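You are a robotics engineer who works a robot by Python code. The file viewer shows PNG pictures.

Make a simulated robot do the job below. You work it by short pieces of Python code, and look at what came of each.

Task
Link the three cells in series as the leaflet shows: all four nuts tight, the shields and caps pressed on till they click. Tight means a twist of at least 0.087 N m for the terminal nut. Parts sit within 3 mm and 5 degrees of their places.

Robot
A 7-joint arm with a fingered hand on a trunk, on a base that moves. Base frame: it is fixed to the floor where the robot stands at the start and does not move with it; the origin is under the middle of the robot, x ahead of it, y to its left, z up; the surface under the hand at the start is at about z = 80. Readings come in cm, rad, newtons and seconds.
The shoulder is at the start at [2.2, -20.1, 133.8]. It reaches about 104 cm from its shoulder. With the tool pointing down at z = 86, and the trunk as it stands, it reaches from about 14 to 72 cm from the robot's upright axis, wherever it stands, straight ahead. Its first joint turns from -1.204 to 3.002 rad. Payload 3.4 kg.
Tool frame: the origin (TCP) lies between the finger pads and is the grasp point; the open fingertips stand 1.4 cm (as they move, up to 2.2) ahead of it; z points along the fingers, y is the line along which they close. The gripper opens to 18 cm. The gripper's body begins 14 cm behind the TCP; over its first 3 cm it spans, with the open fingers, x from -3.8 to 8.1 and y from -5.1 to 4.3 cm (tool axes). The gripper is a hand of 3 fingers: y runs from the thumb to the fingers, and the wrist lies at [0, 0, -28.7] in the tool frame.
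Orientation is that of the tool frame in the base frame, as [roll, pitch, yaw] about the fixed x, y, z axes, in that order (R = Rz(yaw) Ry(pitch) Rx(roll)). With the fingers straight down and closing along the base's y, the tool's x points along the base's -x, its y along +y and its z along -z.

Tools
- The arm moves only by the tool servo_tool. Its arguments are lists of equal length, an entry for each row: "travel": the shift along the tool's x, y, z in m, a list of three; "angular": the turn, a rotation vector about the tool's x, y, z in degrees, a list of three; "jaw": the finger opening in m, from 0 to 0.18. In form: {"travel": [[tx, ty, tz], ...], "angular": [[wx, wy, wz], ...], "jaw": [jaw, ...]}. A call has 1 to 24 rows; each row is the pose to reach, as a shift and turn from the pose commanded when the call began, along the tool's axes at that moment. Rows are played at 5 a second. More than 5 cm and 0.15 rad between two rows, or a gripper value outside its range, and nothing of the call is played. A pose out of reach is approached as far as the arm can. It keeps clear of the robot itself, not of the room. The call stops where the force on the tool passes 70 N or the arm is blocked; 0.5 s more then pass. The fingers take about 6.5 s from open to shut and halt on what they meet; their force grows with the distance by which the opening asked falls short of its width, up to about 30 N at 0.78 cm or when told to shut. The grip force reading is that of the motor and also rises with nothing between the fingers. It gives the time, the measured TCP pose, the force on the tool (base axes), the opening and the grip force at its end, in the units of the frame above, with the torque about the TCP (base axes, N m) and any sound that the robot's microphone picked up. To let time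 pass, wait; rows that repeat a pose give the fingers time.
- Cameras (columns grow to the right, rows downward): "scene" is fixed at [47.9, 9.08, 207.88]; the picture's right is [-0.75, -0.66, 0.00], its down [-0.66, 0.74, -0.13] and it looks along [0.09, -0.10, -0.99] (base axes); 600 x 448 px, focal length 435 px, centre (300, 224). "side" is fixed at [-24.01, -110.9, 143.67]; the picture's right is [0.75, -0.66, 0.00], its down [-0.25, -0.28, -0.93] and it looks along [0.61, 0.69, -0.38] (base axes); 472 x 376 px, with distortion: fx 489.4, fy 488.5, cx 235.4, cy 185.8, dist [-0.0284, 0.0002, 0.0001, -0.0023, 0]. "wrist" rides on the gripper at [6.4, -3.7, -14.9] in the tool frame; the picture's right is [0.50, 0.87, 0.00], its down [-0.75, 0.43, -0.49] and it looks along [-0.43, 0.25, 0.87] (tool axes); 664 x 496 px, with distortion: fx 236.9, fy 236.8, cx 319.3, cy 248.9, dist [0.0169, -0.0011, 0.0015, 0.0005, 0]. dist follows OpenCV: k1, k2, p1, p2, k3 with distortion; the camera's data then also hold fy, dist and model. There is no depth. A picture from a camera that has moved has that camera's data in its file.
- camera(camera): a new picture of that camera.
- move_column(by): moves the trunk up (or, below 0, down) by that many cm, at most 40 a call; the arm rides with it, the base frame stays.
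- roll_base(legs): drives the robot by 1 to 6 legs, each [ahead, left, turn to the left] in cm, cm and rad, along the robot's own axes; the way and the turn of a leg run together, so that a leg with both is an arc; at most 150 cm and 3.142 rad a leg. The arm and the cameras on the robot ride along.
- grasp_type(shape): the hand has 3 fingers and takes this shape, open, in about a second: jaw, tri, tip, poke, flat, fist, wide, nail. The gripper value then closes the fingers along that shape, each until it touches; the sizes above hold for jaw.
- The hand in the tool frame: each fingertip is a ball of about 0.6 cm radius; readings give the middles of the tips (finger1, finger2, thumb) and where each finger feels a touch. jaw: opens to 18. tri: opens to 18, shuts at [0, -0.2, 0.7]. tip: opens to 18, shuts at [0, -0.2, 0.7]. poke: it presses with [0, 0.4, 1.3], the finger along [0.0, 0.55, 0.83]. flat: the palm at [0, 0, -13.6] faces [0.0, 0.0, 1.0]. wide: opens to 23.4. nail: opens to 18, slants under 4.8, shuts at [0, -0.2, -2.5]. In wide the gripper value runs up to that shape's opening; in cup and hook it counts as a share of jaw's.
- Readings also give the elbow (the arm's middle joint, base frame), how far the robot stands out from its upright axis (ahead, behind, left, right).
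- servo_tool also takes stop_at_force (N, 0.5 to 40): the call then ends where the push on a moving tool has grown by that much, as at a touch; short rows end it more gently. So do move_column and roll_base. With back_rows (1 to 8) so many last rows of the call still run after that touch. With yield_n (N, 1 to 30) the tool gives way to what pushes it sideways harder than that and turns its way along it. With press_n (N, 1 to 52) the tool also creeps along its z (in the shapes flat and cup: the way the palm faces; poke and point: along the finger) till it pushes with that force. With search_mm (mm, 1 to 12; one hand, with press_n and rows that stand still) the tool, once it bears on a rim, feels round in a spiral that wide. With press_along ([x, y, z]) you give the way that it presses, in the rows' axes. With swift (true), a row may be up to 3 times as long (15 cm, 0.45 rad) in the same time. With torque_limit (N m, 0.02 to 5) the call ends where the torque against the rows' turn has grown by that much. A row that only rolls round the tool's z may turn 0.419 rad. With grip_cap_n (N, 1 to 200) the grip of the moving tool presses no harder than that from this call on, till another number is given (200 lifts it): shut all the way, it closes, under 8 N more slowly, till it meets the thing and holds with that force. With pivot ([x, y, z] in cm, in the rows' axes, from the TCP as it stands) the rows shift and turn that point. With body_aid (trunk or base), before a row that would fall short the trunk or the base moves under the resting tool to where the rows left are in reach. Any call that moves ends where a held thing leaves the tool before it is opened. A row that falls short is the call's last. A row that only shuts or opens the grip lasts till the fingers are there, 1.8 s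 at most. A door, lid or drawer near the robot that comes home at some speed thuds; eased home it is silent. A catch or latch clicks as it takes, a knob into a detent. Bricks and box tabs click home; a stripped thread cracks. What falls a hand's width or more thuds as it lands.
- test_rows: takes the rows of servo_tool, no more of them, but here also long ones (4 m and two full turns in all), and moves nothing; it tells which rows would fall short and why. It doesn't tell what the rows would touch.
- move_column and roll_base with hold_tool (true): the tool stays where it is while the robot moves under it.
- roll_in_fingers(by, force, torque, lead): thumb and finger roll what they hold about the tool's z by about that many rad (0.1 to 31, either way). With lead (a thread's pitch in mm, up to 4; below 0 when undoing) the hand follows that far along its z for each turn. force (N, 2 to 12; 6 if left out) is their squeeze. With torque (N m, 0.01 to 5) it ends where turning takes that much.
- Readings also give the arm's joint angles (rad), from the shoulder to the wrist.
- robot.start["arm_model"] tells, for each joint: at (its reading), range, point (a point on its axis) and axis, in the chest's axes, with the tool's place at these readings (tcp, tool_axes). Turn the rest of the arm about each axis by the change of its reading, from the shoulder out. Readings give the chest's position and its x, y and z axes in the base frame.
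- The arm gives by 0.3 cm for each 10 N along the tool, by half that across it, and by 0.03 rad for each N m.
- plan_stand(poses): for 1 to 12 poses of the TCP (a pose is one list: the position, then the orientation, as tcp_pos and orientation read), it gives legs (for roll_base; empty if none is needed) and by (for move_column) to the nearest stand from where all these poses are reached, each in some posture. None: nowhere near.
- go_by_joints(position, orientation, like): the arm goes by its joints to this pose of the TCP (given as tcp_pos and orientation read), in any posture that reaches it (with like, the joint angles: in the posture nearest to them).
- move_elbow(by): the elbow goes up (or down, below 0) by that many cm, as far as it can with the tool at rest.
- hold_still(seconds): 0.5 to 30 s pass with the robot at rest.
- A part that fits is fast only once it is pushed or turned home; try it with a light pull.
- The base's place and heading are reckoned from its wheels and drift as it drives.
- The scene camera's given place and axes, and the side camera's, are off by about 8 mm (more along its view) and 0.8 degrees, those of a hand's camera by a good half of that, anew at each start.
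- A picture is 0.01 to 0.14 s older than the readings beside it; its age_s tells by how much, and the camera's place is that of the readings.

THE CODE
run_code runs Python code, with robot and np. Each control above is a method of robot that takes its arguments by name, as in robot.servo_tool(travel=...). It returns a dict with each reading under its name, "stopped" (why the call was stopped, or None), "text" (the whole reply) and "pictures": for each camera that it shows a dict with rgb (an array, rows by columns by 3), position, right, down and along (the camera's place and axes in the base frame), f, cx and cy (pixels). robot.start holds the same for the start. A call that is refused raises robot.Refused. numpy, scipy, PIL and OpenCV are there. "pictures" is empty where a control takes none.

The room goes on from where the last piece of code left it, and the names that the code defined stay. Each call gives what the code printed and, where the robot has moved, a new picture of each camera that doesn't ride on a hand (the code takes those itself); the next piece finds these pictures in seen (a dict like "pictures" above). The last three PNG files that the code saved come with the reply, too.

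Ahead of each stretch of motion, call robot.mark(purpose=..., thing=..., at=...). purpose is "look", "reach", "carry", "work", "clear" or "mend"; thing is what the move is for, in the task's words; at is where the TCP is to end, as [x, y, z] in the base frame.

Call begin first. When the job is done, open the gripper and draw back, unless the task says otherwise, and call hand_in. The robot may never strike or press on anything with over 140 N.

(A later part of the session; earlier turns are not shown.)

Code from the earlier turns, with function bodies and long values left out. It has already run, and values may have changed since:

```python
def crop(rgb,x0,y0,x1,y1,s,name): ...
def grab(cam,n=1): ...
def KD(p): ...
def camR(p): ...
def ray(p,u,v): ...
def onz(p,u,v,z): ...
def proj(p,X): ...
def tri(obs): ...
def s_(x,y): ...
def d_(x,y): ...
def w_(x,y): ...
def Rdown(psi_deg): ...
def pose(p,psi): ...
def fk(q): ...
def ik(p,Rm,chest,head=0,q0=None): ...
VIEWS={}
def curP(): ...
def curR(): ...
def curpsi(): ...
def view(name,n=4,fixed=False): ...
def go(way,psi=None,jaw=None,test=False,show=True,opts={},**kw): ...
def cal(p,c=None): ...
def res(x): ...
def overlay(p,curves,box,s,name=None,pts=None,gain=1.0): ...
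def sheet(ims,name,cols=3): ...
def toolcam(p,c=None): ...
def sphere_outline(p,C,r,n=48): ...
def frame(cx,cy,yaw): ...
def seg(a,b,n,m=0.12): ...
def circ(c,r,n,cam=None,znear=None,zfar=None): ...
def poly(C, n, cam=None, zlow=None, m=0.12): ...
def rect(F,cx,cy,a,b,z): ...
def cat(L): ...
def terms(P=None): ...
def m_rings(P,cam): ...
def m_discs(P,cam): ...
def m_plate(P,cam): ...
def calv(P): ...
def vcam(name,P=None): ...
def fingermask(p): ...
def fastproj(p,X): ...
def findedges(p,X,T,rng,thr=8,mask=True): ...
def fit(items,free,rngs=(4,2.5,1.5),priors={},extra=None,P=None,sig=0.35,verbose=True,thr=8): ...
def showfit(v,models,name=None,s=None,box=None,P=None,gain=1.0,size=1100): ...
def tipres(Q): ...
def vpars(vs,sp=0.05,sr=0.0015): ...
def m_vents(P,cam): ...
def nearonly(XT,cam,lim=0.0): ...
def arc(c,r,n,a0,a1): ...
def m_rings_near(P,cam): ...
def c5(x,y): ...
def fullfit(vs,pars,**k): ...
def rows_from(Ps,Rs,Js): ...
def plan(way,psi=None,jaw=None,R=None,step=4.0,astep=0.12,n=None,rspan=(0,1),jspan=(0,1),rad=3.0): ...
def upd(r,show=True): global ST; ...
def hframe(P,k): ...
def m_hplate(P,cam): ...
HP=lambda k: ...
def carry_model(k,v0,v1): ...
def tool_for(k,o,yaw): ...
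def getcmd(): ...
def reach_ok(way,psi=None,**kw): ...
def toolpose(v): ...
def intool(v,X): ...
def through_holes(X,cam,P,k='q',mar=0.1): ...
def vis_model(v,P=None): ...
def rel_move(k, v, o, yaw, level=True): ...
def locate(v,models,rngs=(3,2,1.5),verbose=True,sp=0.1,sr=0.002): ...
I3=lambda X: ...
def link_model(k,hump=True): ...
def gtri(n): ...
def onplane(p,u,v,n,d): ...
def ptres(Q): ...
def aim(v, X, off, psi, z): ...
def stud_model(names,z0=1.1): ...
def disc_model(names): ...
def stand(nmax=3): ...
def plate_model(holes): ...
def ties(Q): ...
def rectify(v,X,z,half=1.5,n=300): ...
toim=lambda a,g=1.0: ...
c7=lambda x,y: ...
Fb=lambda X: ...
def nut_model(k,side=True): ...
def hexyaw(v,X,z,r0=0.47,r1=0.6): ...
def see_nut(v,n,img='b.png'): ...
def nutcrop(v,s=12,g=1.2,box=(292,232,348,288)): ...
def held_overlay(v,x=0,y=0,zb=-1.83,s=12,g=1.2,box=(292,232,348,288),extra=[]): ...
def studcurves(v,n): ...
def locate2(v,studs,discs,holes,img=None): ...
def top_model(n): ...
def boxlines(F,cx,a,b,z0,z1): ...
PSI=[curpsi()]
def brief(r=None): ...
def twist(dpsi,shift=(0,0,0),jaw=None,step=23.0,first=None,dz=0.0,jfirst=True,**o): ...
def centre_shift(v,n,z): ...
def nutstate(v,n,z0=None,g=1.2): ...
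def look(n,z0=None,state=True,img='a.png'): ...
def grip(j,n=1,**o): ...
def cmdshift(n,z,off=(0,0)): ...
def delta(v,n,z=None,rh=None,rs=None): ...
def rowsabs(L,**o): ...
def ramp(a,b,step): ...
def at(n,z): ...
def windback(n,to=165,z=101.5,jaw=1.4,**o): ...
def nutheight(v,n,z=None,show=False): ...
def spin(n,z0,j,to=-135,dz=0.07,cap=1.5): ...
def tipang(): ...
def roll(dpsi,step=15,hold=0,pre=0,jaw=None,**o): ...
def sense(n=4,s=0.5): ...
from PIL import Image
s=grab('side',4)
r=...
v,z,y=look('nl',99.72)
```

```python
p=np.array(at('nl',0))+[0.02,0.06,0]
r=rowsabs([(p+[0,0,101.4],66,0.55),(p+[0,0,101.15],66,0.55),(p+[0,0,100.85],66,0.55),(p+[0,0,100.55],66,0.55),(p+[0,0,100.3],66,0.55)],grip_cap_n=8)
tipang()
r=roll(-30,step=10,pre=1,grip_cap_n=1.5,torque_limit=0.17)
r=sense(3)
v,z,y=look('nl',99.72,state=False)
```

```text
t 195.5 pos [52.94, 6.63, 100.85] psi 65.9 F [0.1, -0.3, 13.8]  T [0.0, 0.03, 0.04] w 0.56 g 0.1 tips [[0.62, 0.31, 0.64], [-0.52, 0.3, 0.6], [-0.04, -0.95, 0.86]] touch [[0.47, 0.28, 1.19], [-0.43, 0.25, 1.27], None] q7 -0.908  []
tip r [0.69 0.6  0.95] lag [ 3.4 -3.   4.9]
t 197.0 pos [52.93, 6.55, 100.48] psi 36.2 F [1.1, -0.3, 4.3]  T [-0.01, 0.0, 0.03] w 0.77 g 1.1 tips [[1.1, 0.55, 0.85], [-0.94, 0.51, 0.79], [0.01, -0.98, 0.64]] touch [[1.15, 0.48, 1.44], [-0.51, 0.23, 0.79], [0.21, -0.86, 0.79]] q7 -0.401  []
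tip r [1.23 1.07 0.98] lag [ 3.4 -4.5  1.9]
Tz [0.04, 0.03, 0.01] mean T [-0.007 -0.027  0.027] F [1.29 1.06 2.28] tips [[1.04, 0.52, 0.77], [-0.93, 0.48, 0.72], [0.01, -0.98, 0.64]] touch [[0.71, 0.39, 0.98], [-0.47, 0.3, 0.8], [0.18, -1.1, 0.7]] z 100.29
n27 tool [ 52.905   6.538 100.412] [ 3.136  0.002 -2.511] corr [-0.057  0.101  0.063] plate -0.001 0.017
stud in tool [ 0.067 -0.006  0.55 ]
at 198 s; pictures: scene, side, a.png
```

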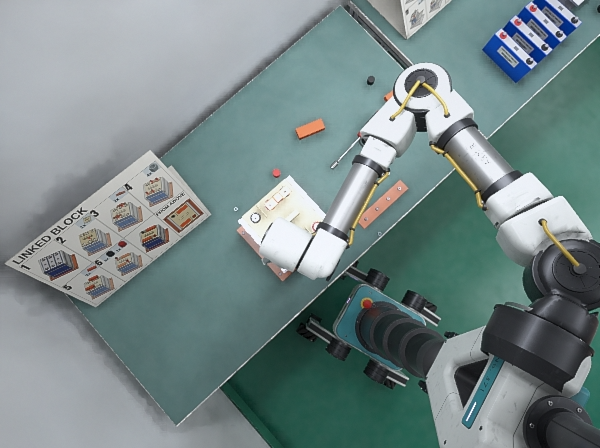

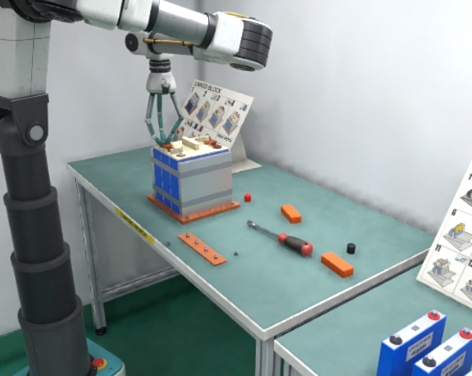

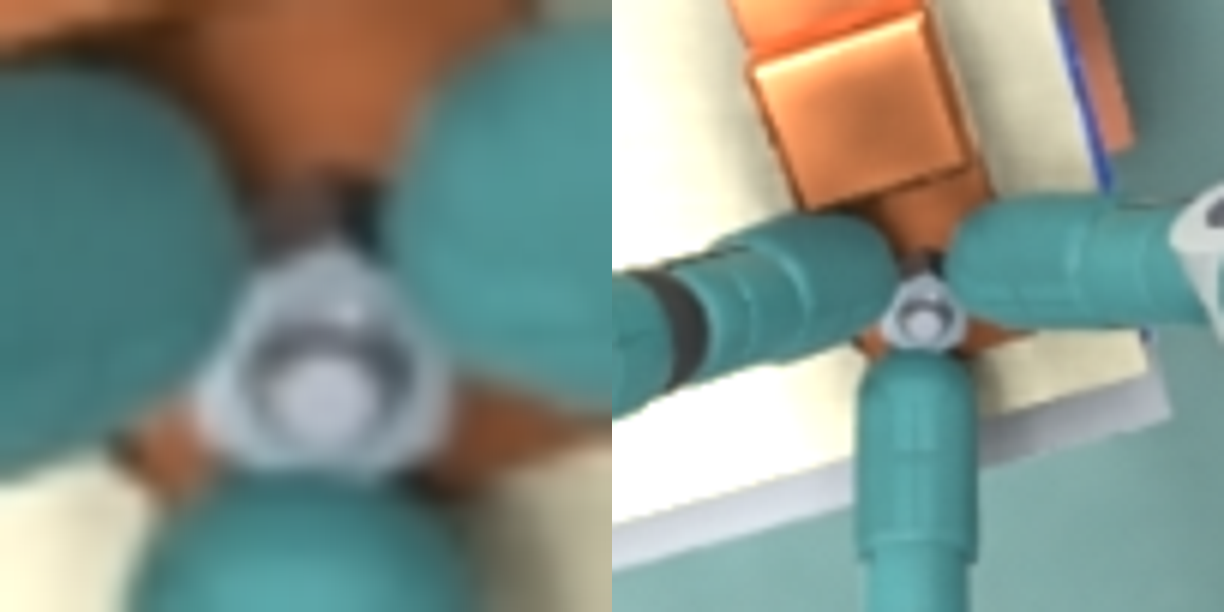

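```python
p0=PSI[0]
r=rowsabs([(at('nl',100.9),p0,0.0),(at('nl',101.55),p0,0.0),(at('nl',101.55),p0+8,0.0)]+[(at('nl',101.55),a,0.0) for a in ramp(p0+8,165,23)]+[(at('nl',101.2),165,0),(at('nl',100.85),165,0),(at('nl',100.5),165,0)],grip_cap_n=4)
tipang()
for i in range(5):
    r=roll(-60,step=15,torque_limit=0.12)
    if r['stopped'] or r['torque'][2]>0.09: break
r=sense(2)
```

```text
t 199.7 pos [52.7, 6.49, 101.58] psi 55.0 F [-0.2, 0.6, -0.3]  T [-0.01, 0.0, 0.02] w 0.0 g 3.6 tips [[0.48, 0.33, 0.78], [-0.6, 0.3, 0.82], [-0.02, -0.62, 0.81]] touch None q7 -0.714 stopped in row 4: the held thing left the tool; the commanded pose is now the measured one []
tip r [0.58 0.67 0.62] lag [-4.5 -6.4  4.3]
t 201.2 pos [52.86, 6.54, 101.43] psi -4.9 F [0.0, -0.2, 0.5]  T [0.02, 0.01, 0.0] w 0.0 g 2.9 tips [[0.48, 0.33, 0.78], [-0.44, 0.27, 0.72], [-0.05, -0.6, 0.64]] touch None q7 0.298  []
tip r [0.58 0.52 0.6 ] lag [-4.5 -1.5  7.3]
t 202.5 pos [52.76, 6.48, 101.48] psi -65.1 F [0.5, -0.2, -0.6]  T [-0.02, -0.03, -0.02] w 0.0 g 2.9 tips [[0.48, 0.33, 0.78], [-0.44, 0.27, 0.72], [-0.05, -0.6, 0.64]] touch None q7 1.319  []
tip r [0.58 0.52 0.6 ] lag [-4.5 -1.5  7.3]
t 203.9 pos [52.77, 6.46, 101.47] psi -125.0 F [0.0, 0.1, -0.8]  T [0.01, 0.03, 0.01] w 0.0 g 3.3 tips [[0.48, 0.33, 0.78], [-0.44, 0.27, 0.72], [-0.05, -0.6, 0.64]] touch None q7 2.342  []
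tip r [0.58 0.52 0.6 ] lag [-4.5 -1.5  7.3]
t 205.5 pos [52.96, 6.42, 101.47] psi -172.3 F [-0.1, -0.8, 0.2]  T [0.01, -0.02, 0.02] w 0.0 g 2.5 tips [[0.48, 0.33, 0.78], [-0.44, 0.27, 0.72], [-0.05, -0.6, 0.64]] touch None q7 3.021  []
tip r [0.58 0.52 0.6 ] lag [-4.5 -1.5  7.3]
t 206.1 pos [53.03, 6.34, 101.46] psi -172.7 F [-0.5, 0.0, 0.3]  T [0.02, 0.0, -0.01] w 0.0 g 3.1 tips [[0.48, 0.33, 0.78], [-0.44, 0.27, 0.72], [-0.05, -0.6, 0.64]] touch None q7 3.023  []
tip r [0.58 0.52 0.6 ] lag [-4.5 -1.5  7.3]
Tz [-0.02, 0.01] mean T [ 0.015  0.01  -0.005] F [ 0.15 -0.02 -0.24] tips [[0.45, 0.38, 0.7], [-0.44, 0.27, 0.72], [-0.05, -0.6, 0.64]] touch [[nan, nan, nan], [nan, nan, nan], [nan, nan, nan]] z 101.45
at 207 s; pictures: scene, side
```

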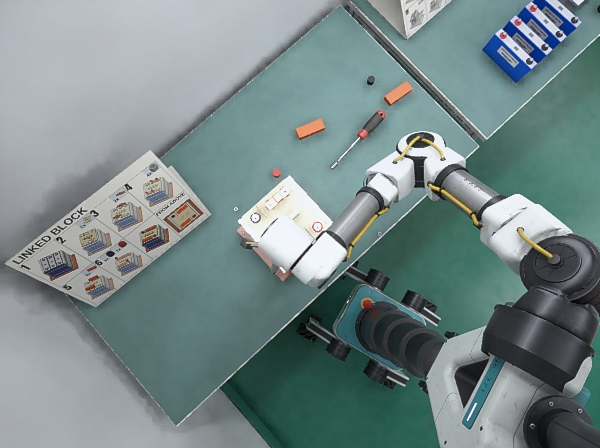

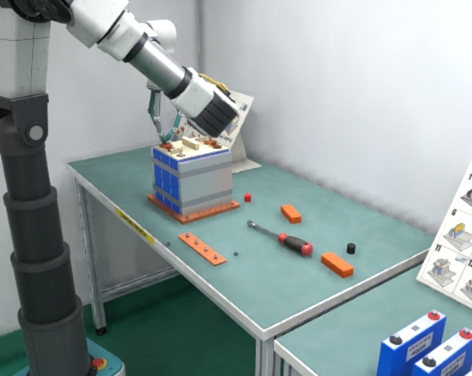

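```python
c,R0=getcmd();yv=R0.as_matrix()[:,1];pc=np.degrees(np.arctan2(-yv[0],yv[1]));print(c,pc,PSI)
pc+=360*round((PSI[0]-pc)/360);assert abs(pc-PSI[0])<20
robot.mark(purpose='mend',thing='first nut',at=[float(x) for x in at('nl',100.85)])
r=rowsabs([(at('nl',101.55),pc+7,0.0)]+[(at('nl',101.55),a,0.0) for a in ramp(pc+7,165,23)]+[(at('nl',101.1),165,0),(at('nl',100.7),165,0),(at('nl',100.4),165,0)],grip_cap_n=4)
tipang()
assert not r['stopped'] and r['ft_force'][2]>4
robot.mark(purpose='work',thing='first nut',at=[float(x) for x in at('nl',100.85)])
for i in range(5):
    r=roll(-60,step=15,torque_limit=0.12)
    if r['stopped'] or r['torque'][2]>0.09 or r['ft_force'][2]<4: break
r=sense(2)
```

```text
[ 52.878   6.446 101.387] -172.4941805078899 [np.float64(-172.72343600183856)]
t 211.3 pos [52.95, 6.56, 101.1] psi 165.5 F [-1.4, -2.3, 13.6]  T [-0.03, 0.1, 0.0] w 0.0 g 4.3 tips [[0.48, 0.24, 0.74], [-0.44, 0.27, 0.72], [-0.05, -0.42, 0.71]] touch [None, [-0.29, 0.25, 1.08], None] q7 -2.595  []
tip r [0.54 0.52 0.42] lag [ 3.4 -1.5  9.3]
t 212.7 pos [52.96, 6.56, 101.06] psi 105.6 F [-0.9, -2.7, 15.2]  T [-0.01, 0.03, 0.04] w 0.0 g 3.9 tips [[0.51, 0.17, 0.83], [-0.26, 0.33, 0.58], [-0.05, -0.42, 0.71]] touch [[0.32, 0.07, 1.0], [-0.06, 0.16, 1.09], None] q7 -1.573  []
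tip r [0.54 0.42 0.42] lag [11.6 18.8  9.3]
t 214.1 pos [52.83, 6.63, 100.99] psi 45.5 F [-2.0, -0.3, 12.9]  T [-0.03, 0.04, 0.01] w 0.0 g 4.2 tips [[0.69, 0.14, 0.82], [-0.15, 0.41, 0.55], [-0.05, -0.42, 0.71]] touch [[0.37, 0.14, 1.01], [-0.04, 0.2, 1.14], None] q7 -0.541  []
tip r [0.7  0.44 0.42] lag [18.5 36.9  9.3]
t 215.5 pos [52.88, 6.65, 101.0] psi -14.5 F [-0.8, -0.7, 13.2]  T [-0.02, 0.06, 0.03] w 0.0 g 4.5 tips [[0.68, 0.15, 0.77], [-0.15, 0.41, 0.55], [-0.05, -0.42, 0.71]] touch [None, None, [0.11, -0.33, 1.09]] q7 0.478  []
tip r [0.7  0.44 0.42] lag [17.6 36.9  9.3]
t 216.9 pos [52.85, 6.44, 100.9] psi -74.5 F [-0.9, -2.0, 13.6]  T [0.0, 0.05, 0.04] w 0.0 g 4.1 tips [[0.74, 0.0, 0.75], [-0.15, 0.41, 0.55], [0.01, -0.64, 0.66]] touch [None, None, [0.11, -0.4, 1.11]] q7 1.485  []
tip r [0.74 0.44 0.64] lag [30.  36.9  1.6]
t 218.3 pos [52.81, 6.44, 100.9] psi -134.6 F [0.0, -1.7, 11.4]  T [-0.01, 0.02, 0.01] w 0.0 g 4.0 tips [[0.69, 0.06, 0.86], [-0.03, 0.51, 0.58], [0.05, -0.53, 0.68]] touch [None, [0.05, 0.32, 1.1], [0.19, -0.46, 1.08]] q7 2.494  []
tip r [0.69 0.51 0.53] lag [25.  53.6 -2.9]
Tz [0.07, 0.01] mean T [0.015 0.01  0.04 ] F [-0.58 -1.45 11.  ] tips [[0.69, 0.06, 0.86], [-0.03, 0.51, 0.58], [0.05, -0.53, 0.68]] touch [[nan, nan, nan], [0.04, 0.33, 1.12], [0.04, -0.4, 1.12]] z 100.9
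at 219 s; pictures: scene, side
```

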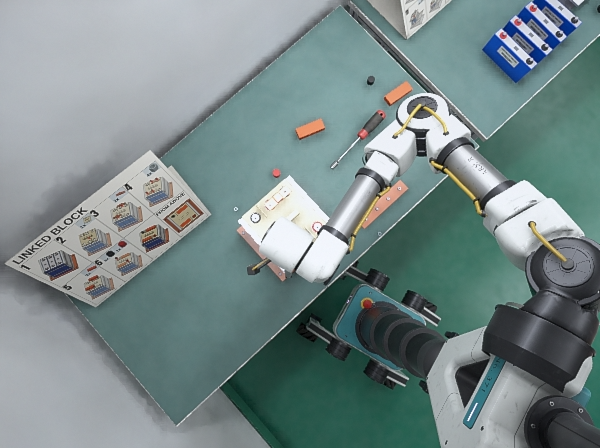

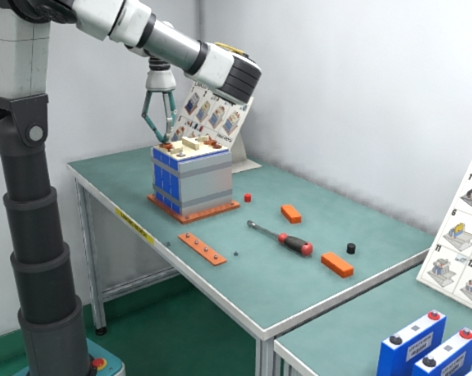

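```python
p0=PSI[0]
r=rowsabs([(at('nl',101.0),p0,0.0),(at('nl',101.55),p0,0.45),(at('nl',101.55),p0+8,0.45)]+[(at('nl',101.55),a,0.45) for a in ramp(p0+8,165,23)],grip_cap_n=8)
tipang()
v,z,y=look('nl',99.71,state=False)
```

```text
t 223.1 pos [52.78, 6.6, 101.43] psi 165.1 F [0.2, 0.6, 0.9]  T [-0.02, 0.0, 0.02] w 0.38 g 0.0 tips [[0.74, 0.37, 0.79], [-0.66, 0.49, 0.67], [0.05, -0.91, 0.74]] touch None q7 -2.59  []
tip r [0.83 0.82 0.91] lag [ 3.4  3.6 -0.6]
n28 tool [ 52.841   6.403 101.546] [ 3.14   0.001 -0.264] corr [ 0.     0.051 -0.139] plate 0.001 -0.018
stud in tool [-0.01  -0.097  1.684]
at 223 s; pictures: scene, side, a.png
```

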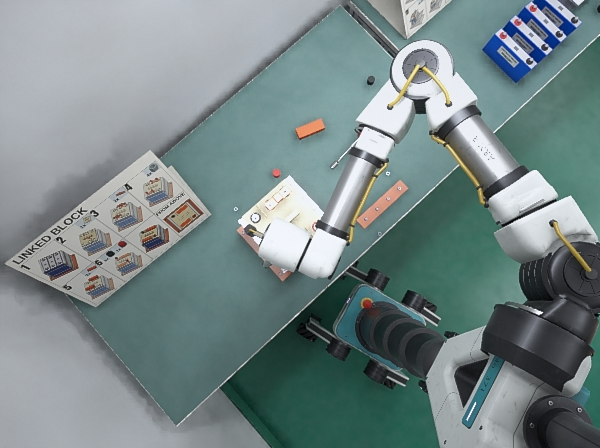

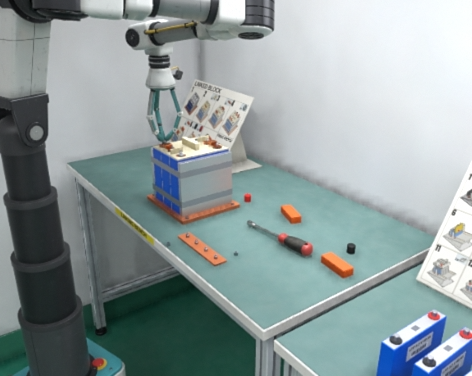

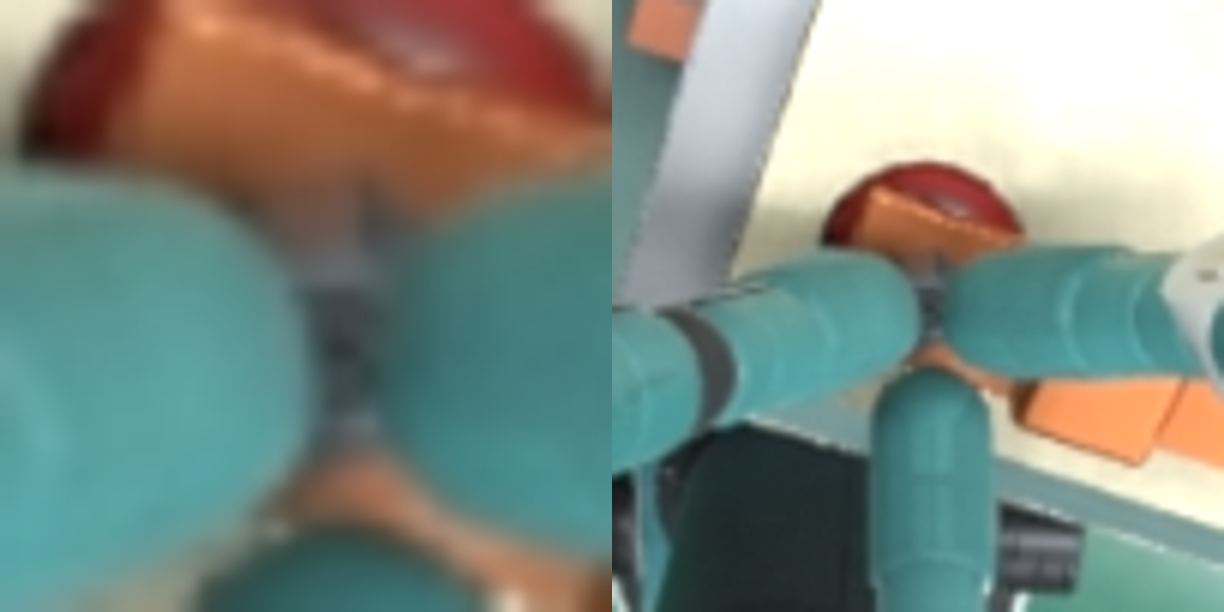

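```python
r=spin('nl',100.6,0.45,to=58,dz=0.02);tipang()
v,z,y=look('nl',99.71,state=False)
```

```text
t 225.3 pos [52.8, 6.45, 100.72] psi 58.1 F [-1.7, 1.3, 3.4]  T [0.0, -0.02, 0.03] w 0.61 g 1.3 tips [[0.76, 0.43, 0.7], [-0.84, 0.48, 0.68], [0.05, -0.91, 0.74]] touch [[0.33, 0.26, 1.05], [-0.55, 0.3, 1.01], [0.0, -0.55, 1.04]] q7 -0.766  []
tip r [0.87 0.97 0.91] lag [ 0.5 -3.3 -0.6]
n29 tool [ 52.818   6.484 100.679] [ 3.141  0.    -2.122] corr [-0.103  0.024  0.016] plate -0.009 0.017
stud in tool [-0.029 -0.025  0.817]
at 225 s; pictures: scene, side, a.png
```

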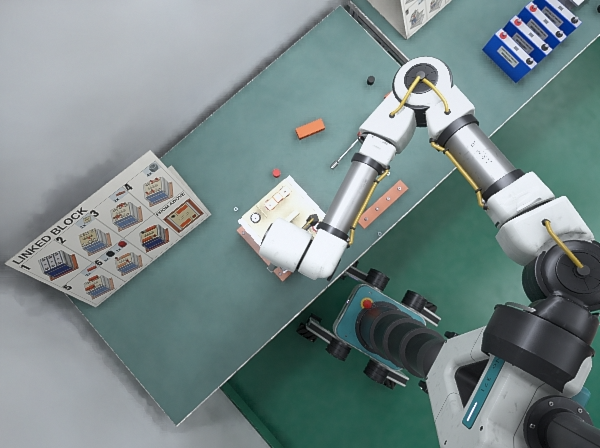

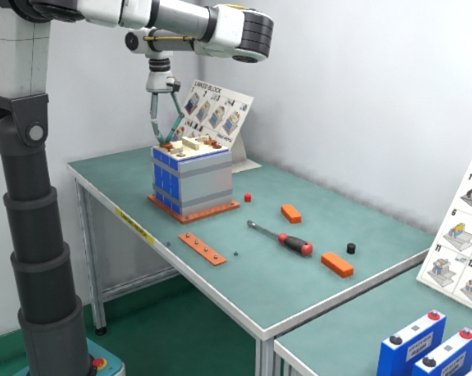

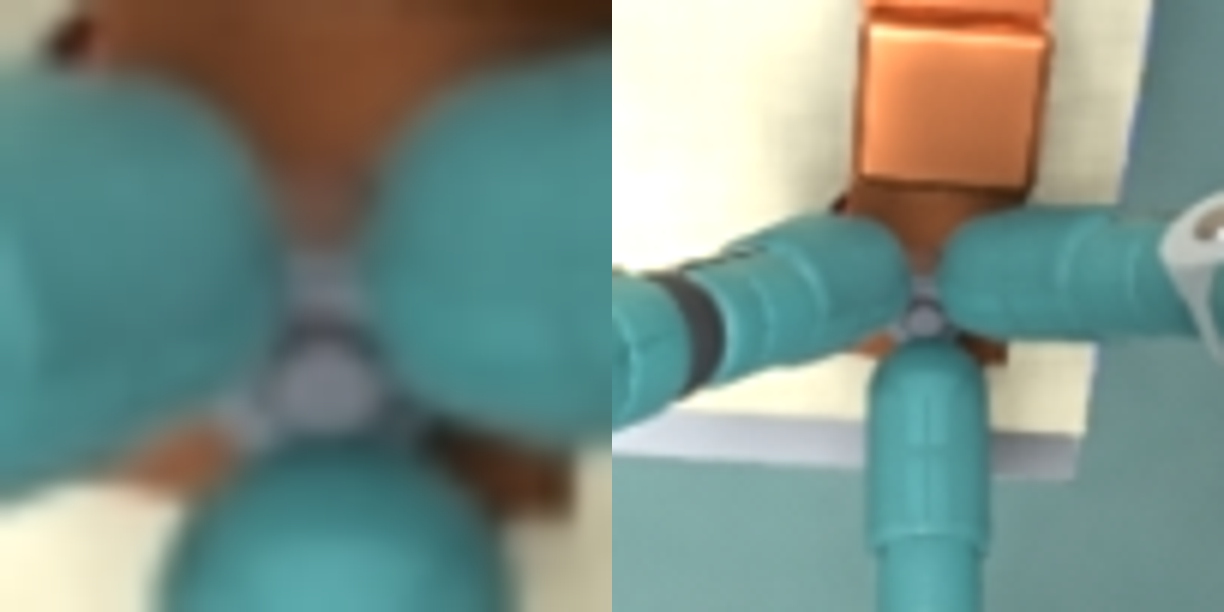

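```python
def spin_on(n,z0,z1,to,j=0.45,**o):
    A=ramp(PSI[0]-8,to,20)
    r=rowsabs([(at(n,z0),PSI[0]-8,j)]+[(at(n,z0+(z1-z0)*(i+1)/len(A)),a,j) for i,a in enumerate(A)],torque_limit=0.08,**o);tipang();return r
r=spin_on('nl',100.55,100.52,-62)
v,z,y=look('nl',99.71,state=False)
```

```text
t 227.5 pos [52.79, 6.57, 100.7] psi -62.0 F [-1.0, 0.7, 4.9]  T [-0.02, 0.01, -0.04] w 0.83 g 1.7 tips [[0.67, 0.39, 0.58], [-0.82, 0.41, 0.59], [0.05, -0.91, 0.74]] touch [[0.44, 0.19, 0.87], [-0.46, 0.26, 0.88], [-0.05, -0.52, 0.91]] q7 1.271  []
tip r [0.78 0.92 0.91] lag [-0.2 -6.4 -0.6]
n30 tool [ 52.971   6.559 100.586] [3.138 0.001 2.061] corr [0.112 0.065 0.025] plate 0.001 0.006
stud in tool [ 0.001 -0.136  0.723]
at 227 s; pictures: scene, side, a.png
```

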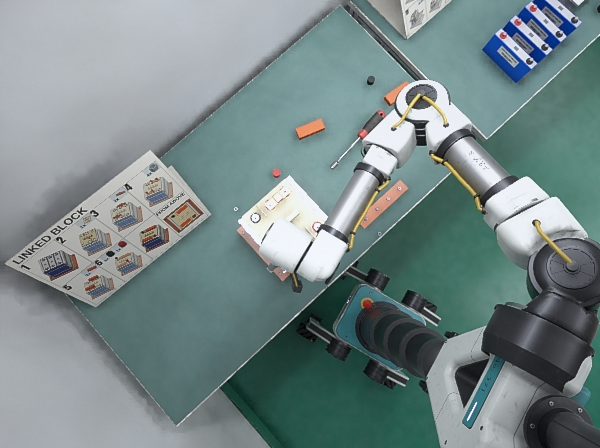

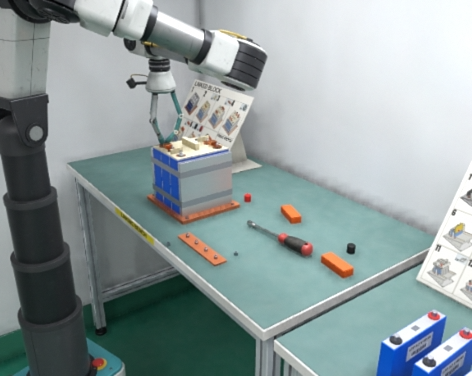

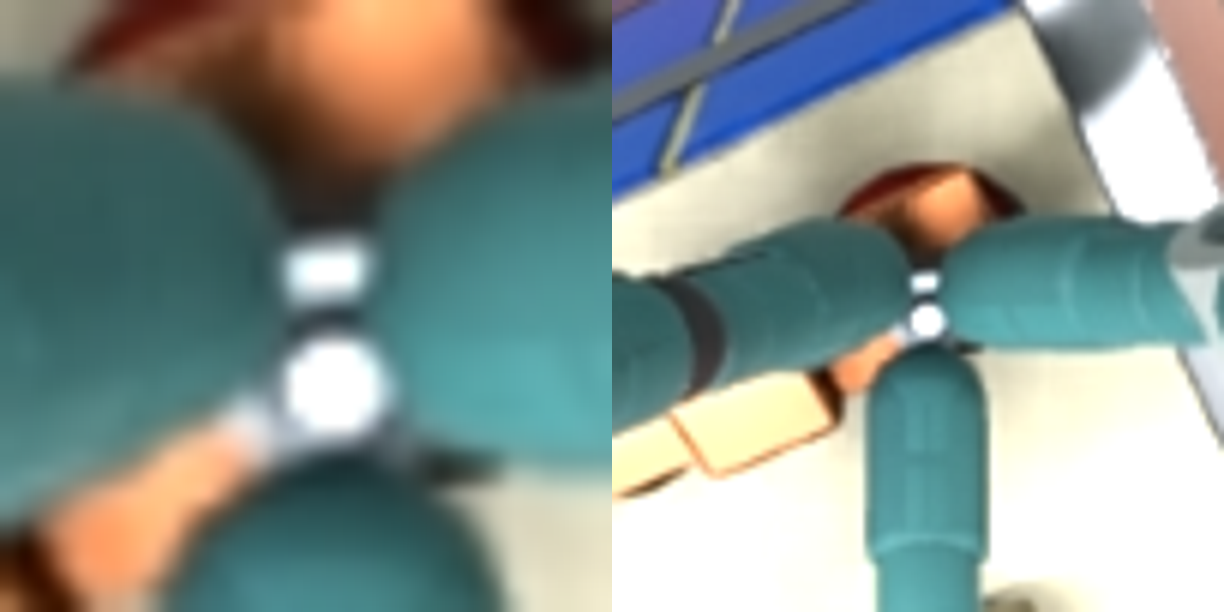

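```python
r=spin_on('nl',100.52,100.5,-135)
r=windback('nl',to=66,z=101.55,jaw=1.4,grip_cap_n=8)
v,z,y=look('nl',99.66)
nutheight(v,'nl')
ims=[]
for w in ['n20','n26',v]:
    u=proj(vcam(w),[*terms()['nl'][:2],99.72])[0];ims.append(nutcrop(w,box=(u[0]-14,u[1]-16,u[0]+14,u[1]+12),s=16))
sheet(ims,'b.png',3)
```

```text
t 229.1 pos [52.87, 6.63, 100.71] psi -135.0 F [1.5, -0.5, 6.3]  T [0.02, 0.0, -0.01] w 0.74 g 1.2 tips [[0.65, 0.32, 0.59], [-0.78, 0.55, 0.75], [0.05, -0.91, 0.74]] touch [[0.48, 0.14, 0.99], [-0.64, 0.41, 0.99], [-0.05, -0.61, 1.05]] q7 2.478  []
tip r [0.72 0.95 0.91] lag [ 3.8  2.2 -0.6]
t 231.9 pos [52.77, 6.44, 101.51] psi 66.1 F [1.0, 0.4, 0.0]  T [-0.02, 0.02, 0.01] w 1.48 g 0.0 tips [[1.22, 0.62, 0.72], [-1.23, 0.64, 0.69], [0.05, -1.3, 0.72]] touch None q7 -0.895  []
n31 tool [ 52.764   6.329 101.543] [ 3.139 -0.    -1.993] corr [ 0.035  0.004 -0.091] plate -0.001 0.005
nut top 99.708 yaw 31.9 (harmonic 35.2 2.9) r 0.510; stud in tool [-0.19  -0.018  1.681]
n31 top by stud 99.794  by plate 99.710  yaw 32.3  cross -0.013
at 232 s; pictures: scene, side, a.png, b.png
```

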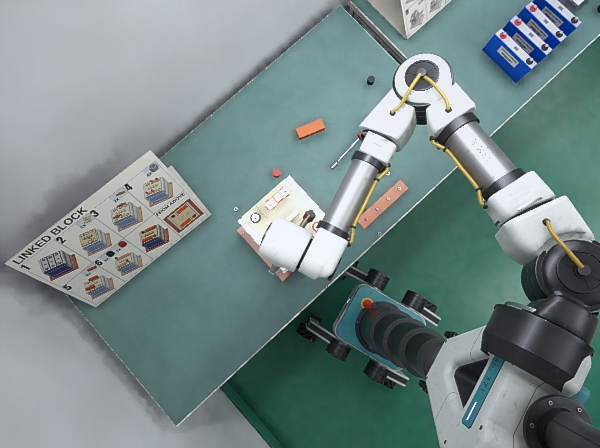

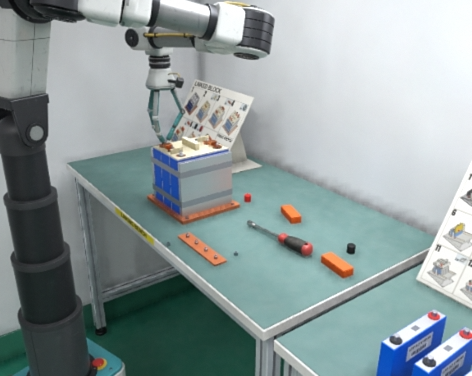

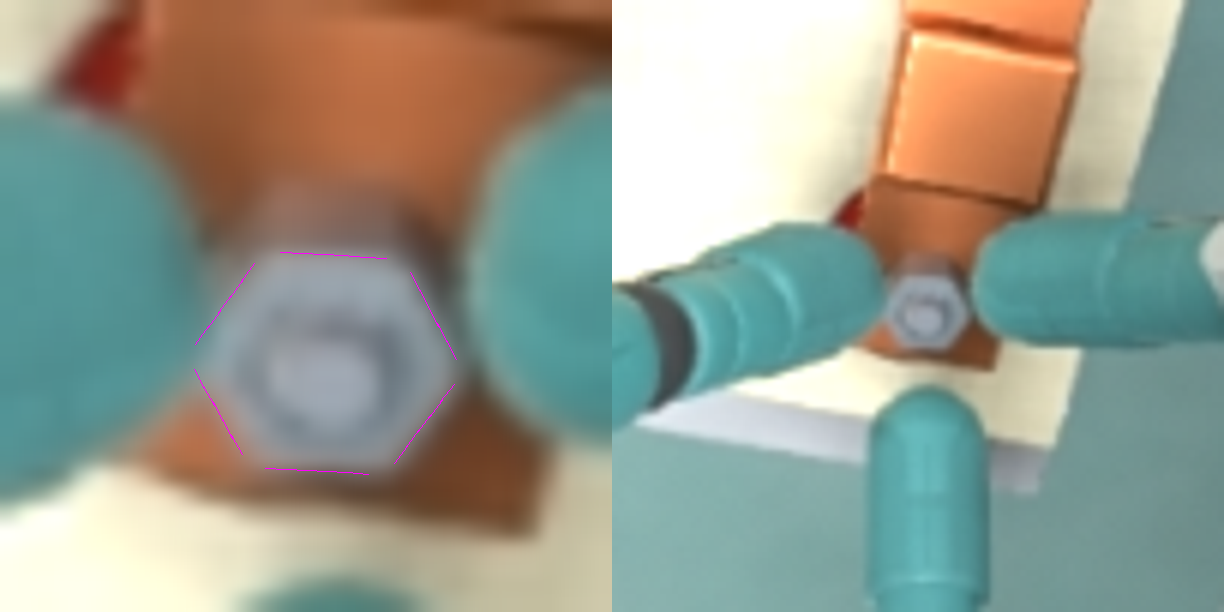

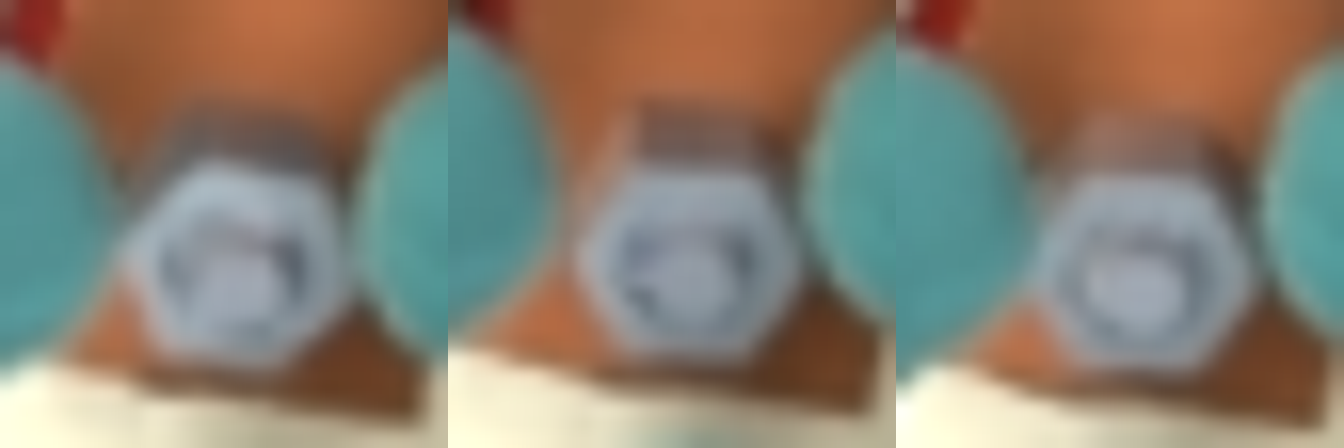

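```python
p=np.array(at('nl',0))+[0.05,0.0,0]
r=rowsabs([(p+[0,0,101.1],62,1.4),(p+[0,0,100.7],60,1.4),(p+[0,0,100.4],60,1.4),(p+[0,0,100.18],60,1.4)],stop_at_force=4)
r=grip(0,n=3,grip_cap_n=10);tipang()
v,z,y=look('nl',99.71,state=False)
for i in range(3):
    r=roll(-7.5,step=4,torque_limit=0.16)
    if r['stopped'] or r['torque'][2]>0.14 or r['tcp_pos'][2]>100.5: break
r=sense(3)
v,z,y=look('nl',99.71,state=False,img='b.png')
```

```text
t 233.1 pos [52.81, 6.59, 100.37] psi 60.1 F [0.2, -0.6, 3.8]  T [-0.04, 0.06, 0.03] w 1.5 g 0.2 tips [[1.09, 0.62, 0.65], [-1.23, 0.64, 0.69], [0.05, -1.3, 0.72]] touch [[1.36, 0.54, 1.25], None, None] q7 -0.808  []
t 234.6 pos [52.92, 6.48, 100.19] psi 60.2 F [-0.1, 0.9, 2.0] [0.09, 0.73, 3.41] T [0.08, 0.01, -0.04] w 1.04 g 10.2 tips [[0.79, 0.45, 0.71], [-0.93, 0.59, 0.74], [0.02, -0.95, 0.65]] touch [[0.49, 0.26, 0.68], [-0.8, 0.91, 1.44], [-0.02, -0.49, 0.59]] q7 -0.806  []
tip r [0.91 1.1  0.95] lag [ 0.3 -0.6  1.3]
n32 tool [ 52.819   6.53  100.287] [ 3.134  0.002 -2.089] corr [-0.008  0.05  -0.028] plate -0.009 0.003
stud in tool [ 0.013 -0.05   0.425]
t 235.6 pos [52.96, 6.47, 100.18] psi 52.5 F [-0.3, -0.1, 1.3]  T [0.06, 0.06, 0.04] w 1.04 g 10.2 tips [[0.84, 0.41, 0.64], [-0.93, 0.72, 0.72], [-0.05, -0.81, 0.62]] touch [[0.57, 0.31, 0.67], [-0.94, 0.35, 1.35], [0.11, -0.54, 0.62]] q7 -0.674  []
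tip r [0.93 1.18 0.81] lag [4.  4.7 6. ]
t 236.7 pos [52.97, 6.49, 100.19] psi 45.0 F [-1.4, 1.5, 3.0]  T [0.1, 0.06, 0.08] w 1.09 g 10.3 tips [[0.91, 0.26, 0.6], [-0.79, 0.84, 0.68], [-0.05, -0.83, 0.56]] touch [[0.6, 0.25, 0.81], [-0.98, 0.42, 1.39], [0.13, -0.51, 0.6]] q7 -0.553  []
tip r [0.95 1.15 0.83] lag [14.1 13.8  5.9]
t 237.8 pos [52.94, 6.46, 100.19] psi 37.8 F [-2.1, 1.1, 3.0]  T [0.09, 0.03, 0.16] w 1.04 g 10.1 tips [[0.91, 0.26, 0.6], [-0.81, 0.96, 0.7], [-0.05, -0.83, 0.56]] touch [[0.67, 0.34, 0.72], [-0.96, 0.61, 1.39], [0.06, -0.57, 0.63]] q7 -0.426  []
tip r [0.95 1.26 0.83] lag [14.1 16.8  5.9]
Tz [0.14, 0.18, 0.16] mean T [0.103 0.03  0.16 ] F [-1.75  0.87  2.85] tips [[0.91, 0.26, 0.6], [-0.81, 0.96, 0.7], [-0.05, -0.83, 0.56]] touch [[0.61, 0.3, 0.73], [-0.99, 0.59, 1.38], [0.06, -0.59, 0.69]] z 100.19
n33 tool [ 52.891   6.578 100.285] [ 3.137  0.001 -2.483] corr [-0.028  0.048 -0.004] plate 0.004 0.021
stud in tool [ 0.08  -0.044  0.423]
at 239 s; pictures: scene, side, a.png, b.png
```

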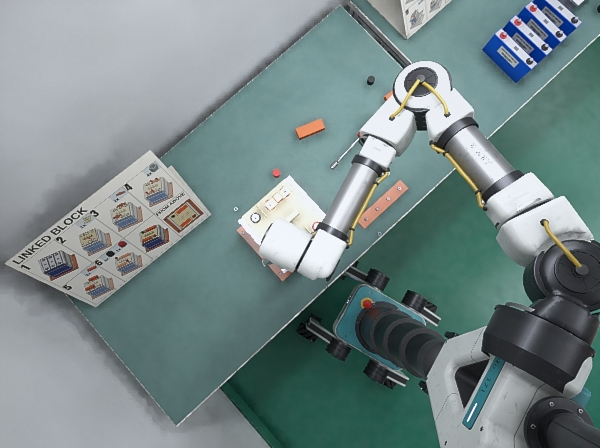

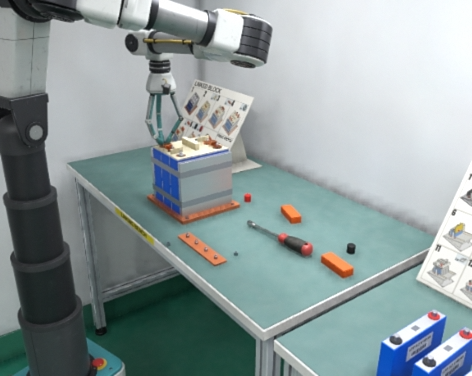

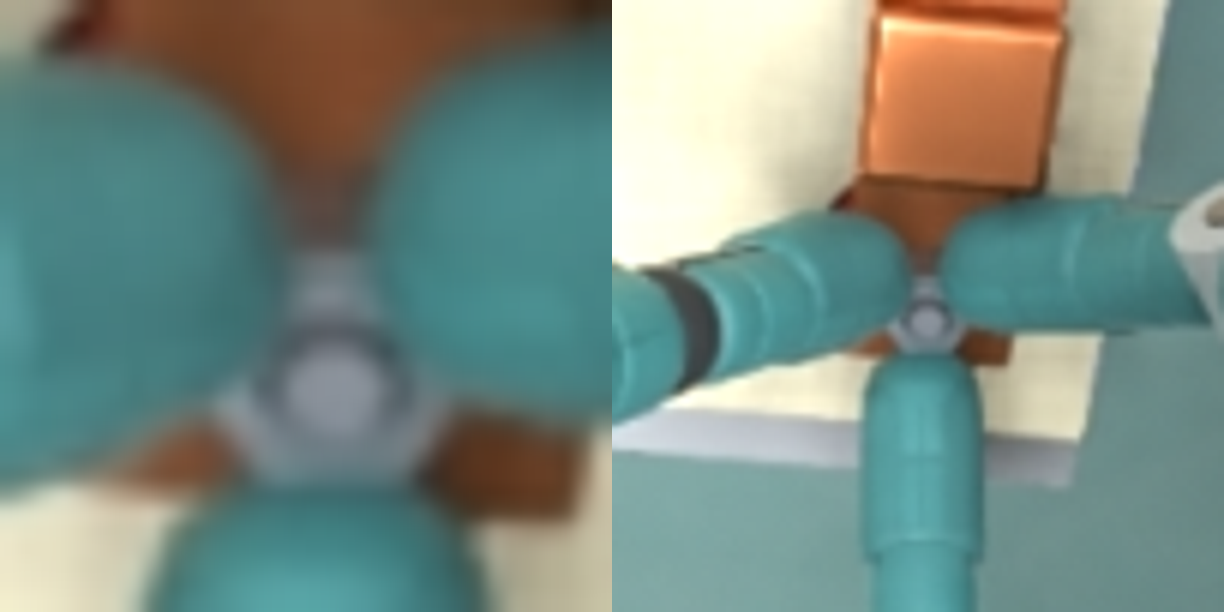

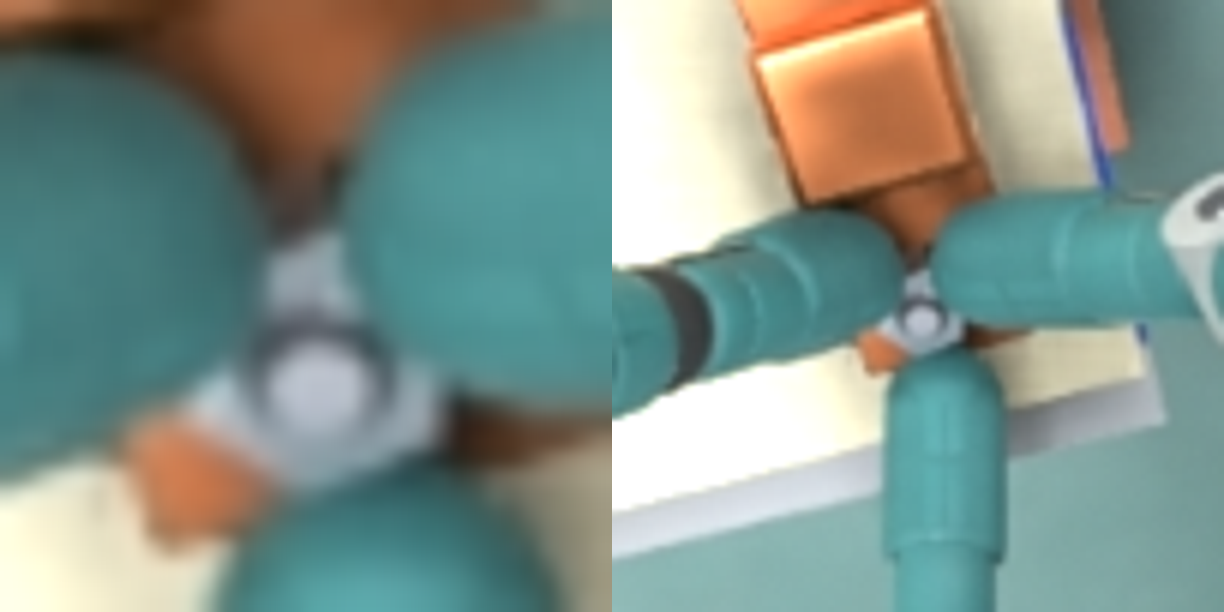

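```python
c=getcmd()[0];print(c)
r=rowsabs([(c+[0,0,0.13],PSI[0],0)]*2);tipang()
r=sense(3)
v,z,y=look('nl',99.71,state=False)
```

```text
[ 52.892   6.474 100.187]
t 239.8 pos [52.95, 6.46, 100.19] psi 37.8 F [-2.9, 1.8, 0.9]  T [0.08, 0.06, 0.18] w 1.04 g 9.8 tips [[0.92, 0.37, 0.62], [-0.81, 0.96, 0.7], [-0.05, -0.83, 0.56]] touch [[0.6, 0.34, 0.72], [-1.02, 0.65, 1.34], [0.14, -0.56, 0.57]] q7 -0.426  []
tip r [0.99 1.26 0.83] lag [ 8.1 16.8  5.9]
Tz [0.18, 0.17, 0.17] mean T [0.07  0.053 0.173] F [-2.68  1.74  1.  ] tips [[0.92, 0.37, 0.62], [-0.81, 0.96, 0.7], [-0.05, -0.83, 0.56]] touch [[0.61, 0.31, 0.65], [-0.99, 0.61, 1.36], [0.06, -0.44, 0.59]] z 100.19
n34 tool [ 52.89    6.571 100.296] [ 3.136  0.    -2.483] corr [-0.016  0.054 -0.004] plate -0.003 0.027
stud in tool [ 0.075 -0.04   0.434]
at 241 s; pictures: scene, side, a.png
```

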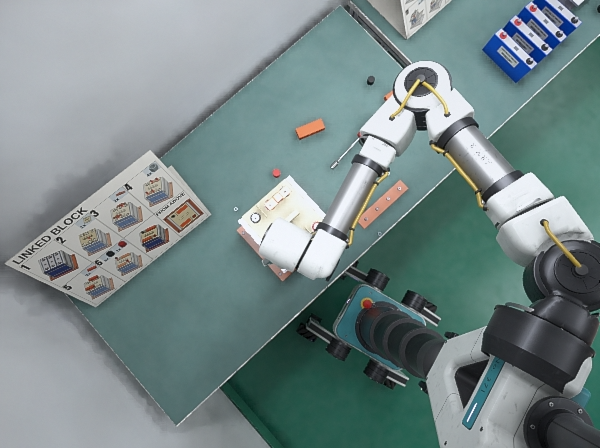

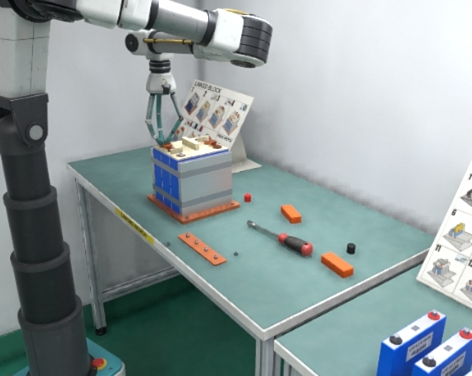

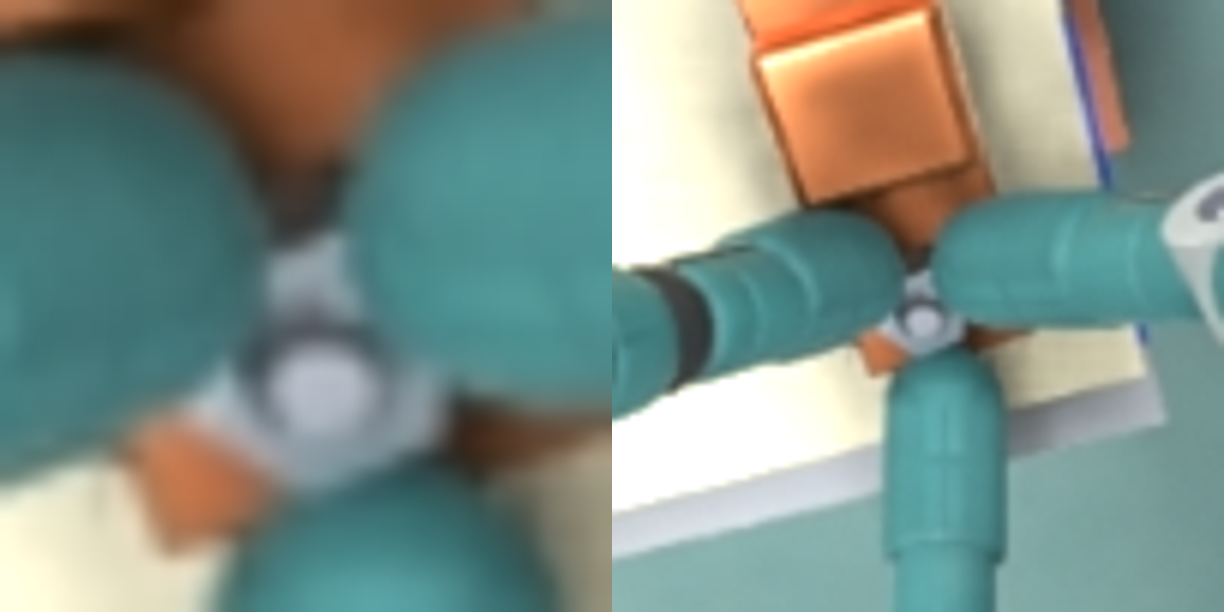

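```python
c=getcmd()[0];print(c)
r=rowsabs([(c+[0,0,0.2],PSI[0],0),(c+[0,0,0.4],PSI[0],0)]);tipang()
r=sense(3)
v,z,y=look('nl',99.71,state=False)
```

```text
[ 52.885   6.481 100.293]
t 242.9 pos [53.05, 6.74, 100.95] psi 37.6 F [0.5, 0.1, 0.4]  T [0.0, -0.01, -0.01] w 0.12 g 9.4 tips [[-0.26, 0.5, 0.58], [-0.71, -0.19, 0.66], [0.04, -0.49, 0.67]] touch None q7 -0.417 stopped in row 2: the held thing left the tool; the commanded pose is now the measured one []
tip r [0.56 0.73 0.49] lag [-87.5 312.   -2.2]
Tz [0.02, 0.01, -0.02] mean T [0.03  0.02  0.003] F [0.52 0.29 1.14] tips [[-0.34, 0.45, 0.55], [-0.79, -0.2, 0.83], [0.01, -0.53, 0.7]] touch [[nan, nan, nan], [nan, nan, nan], [nan, nan, nan]] z 100.98
n35 tool [ 53.088   6.649 101.03 ] [ 3.141 -0.    -2.487] corr [-0.021  0.177  0.153] plate -0.002 0.026
stud in tool [0.279 0.021 1.168]
at 245 s; pictures: scene, side, a.png
```

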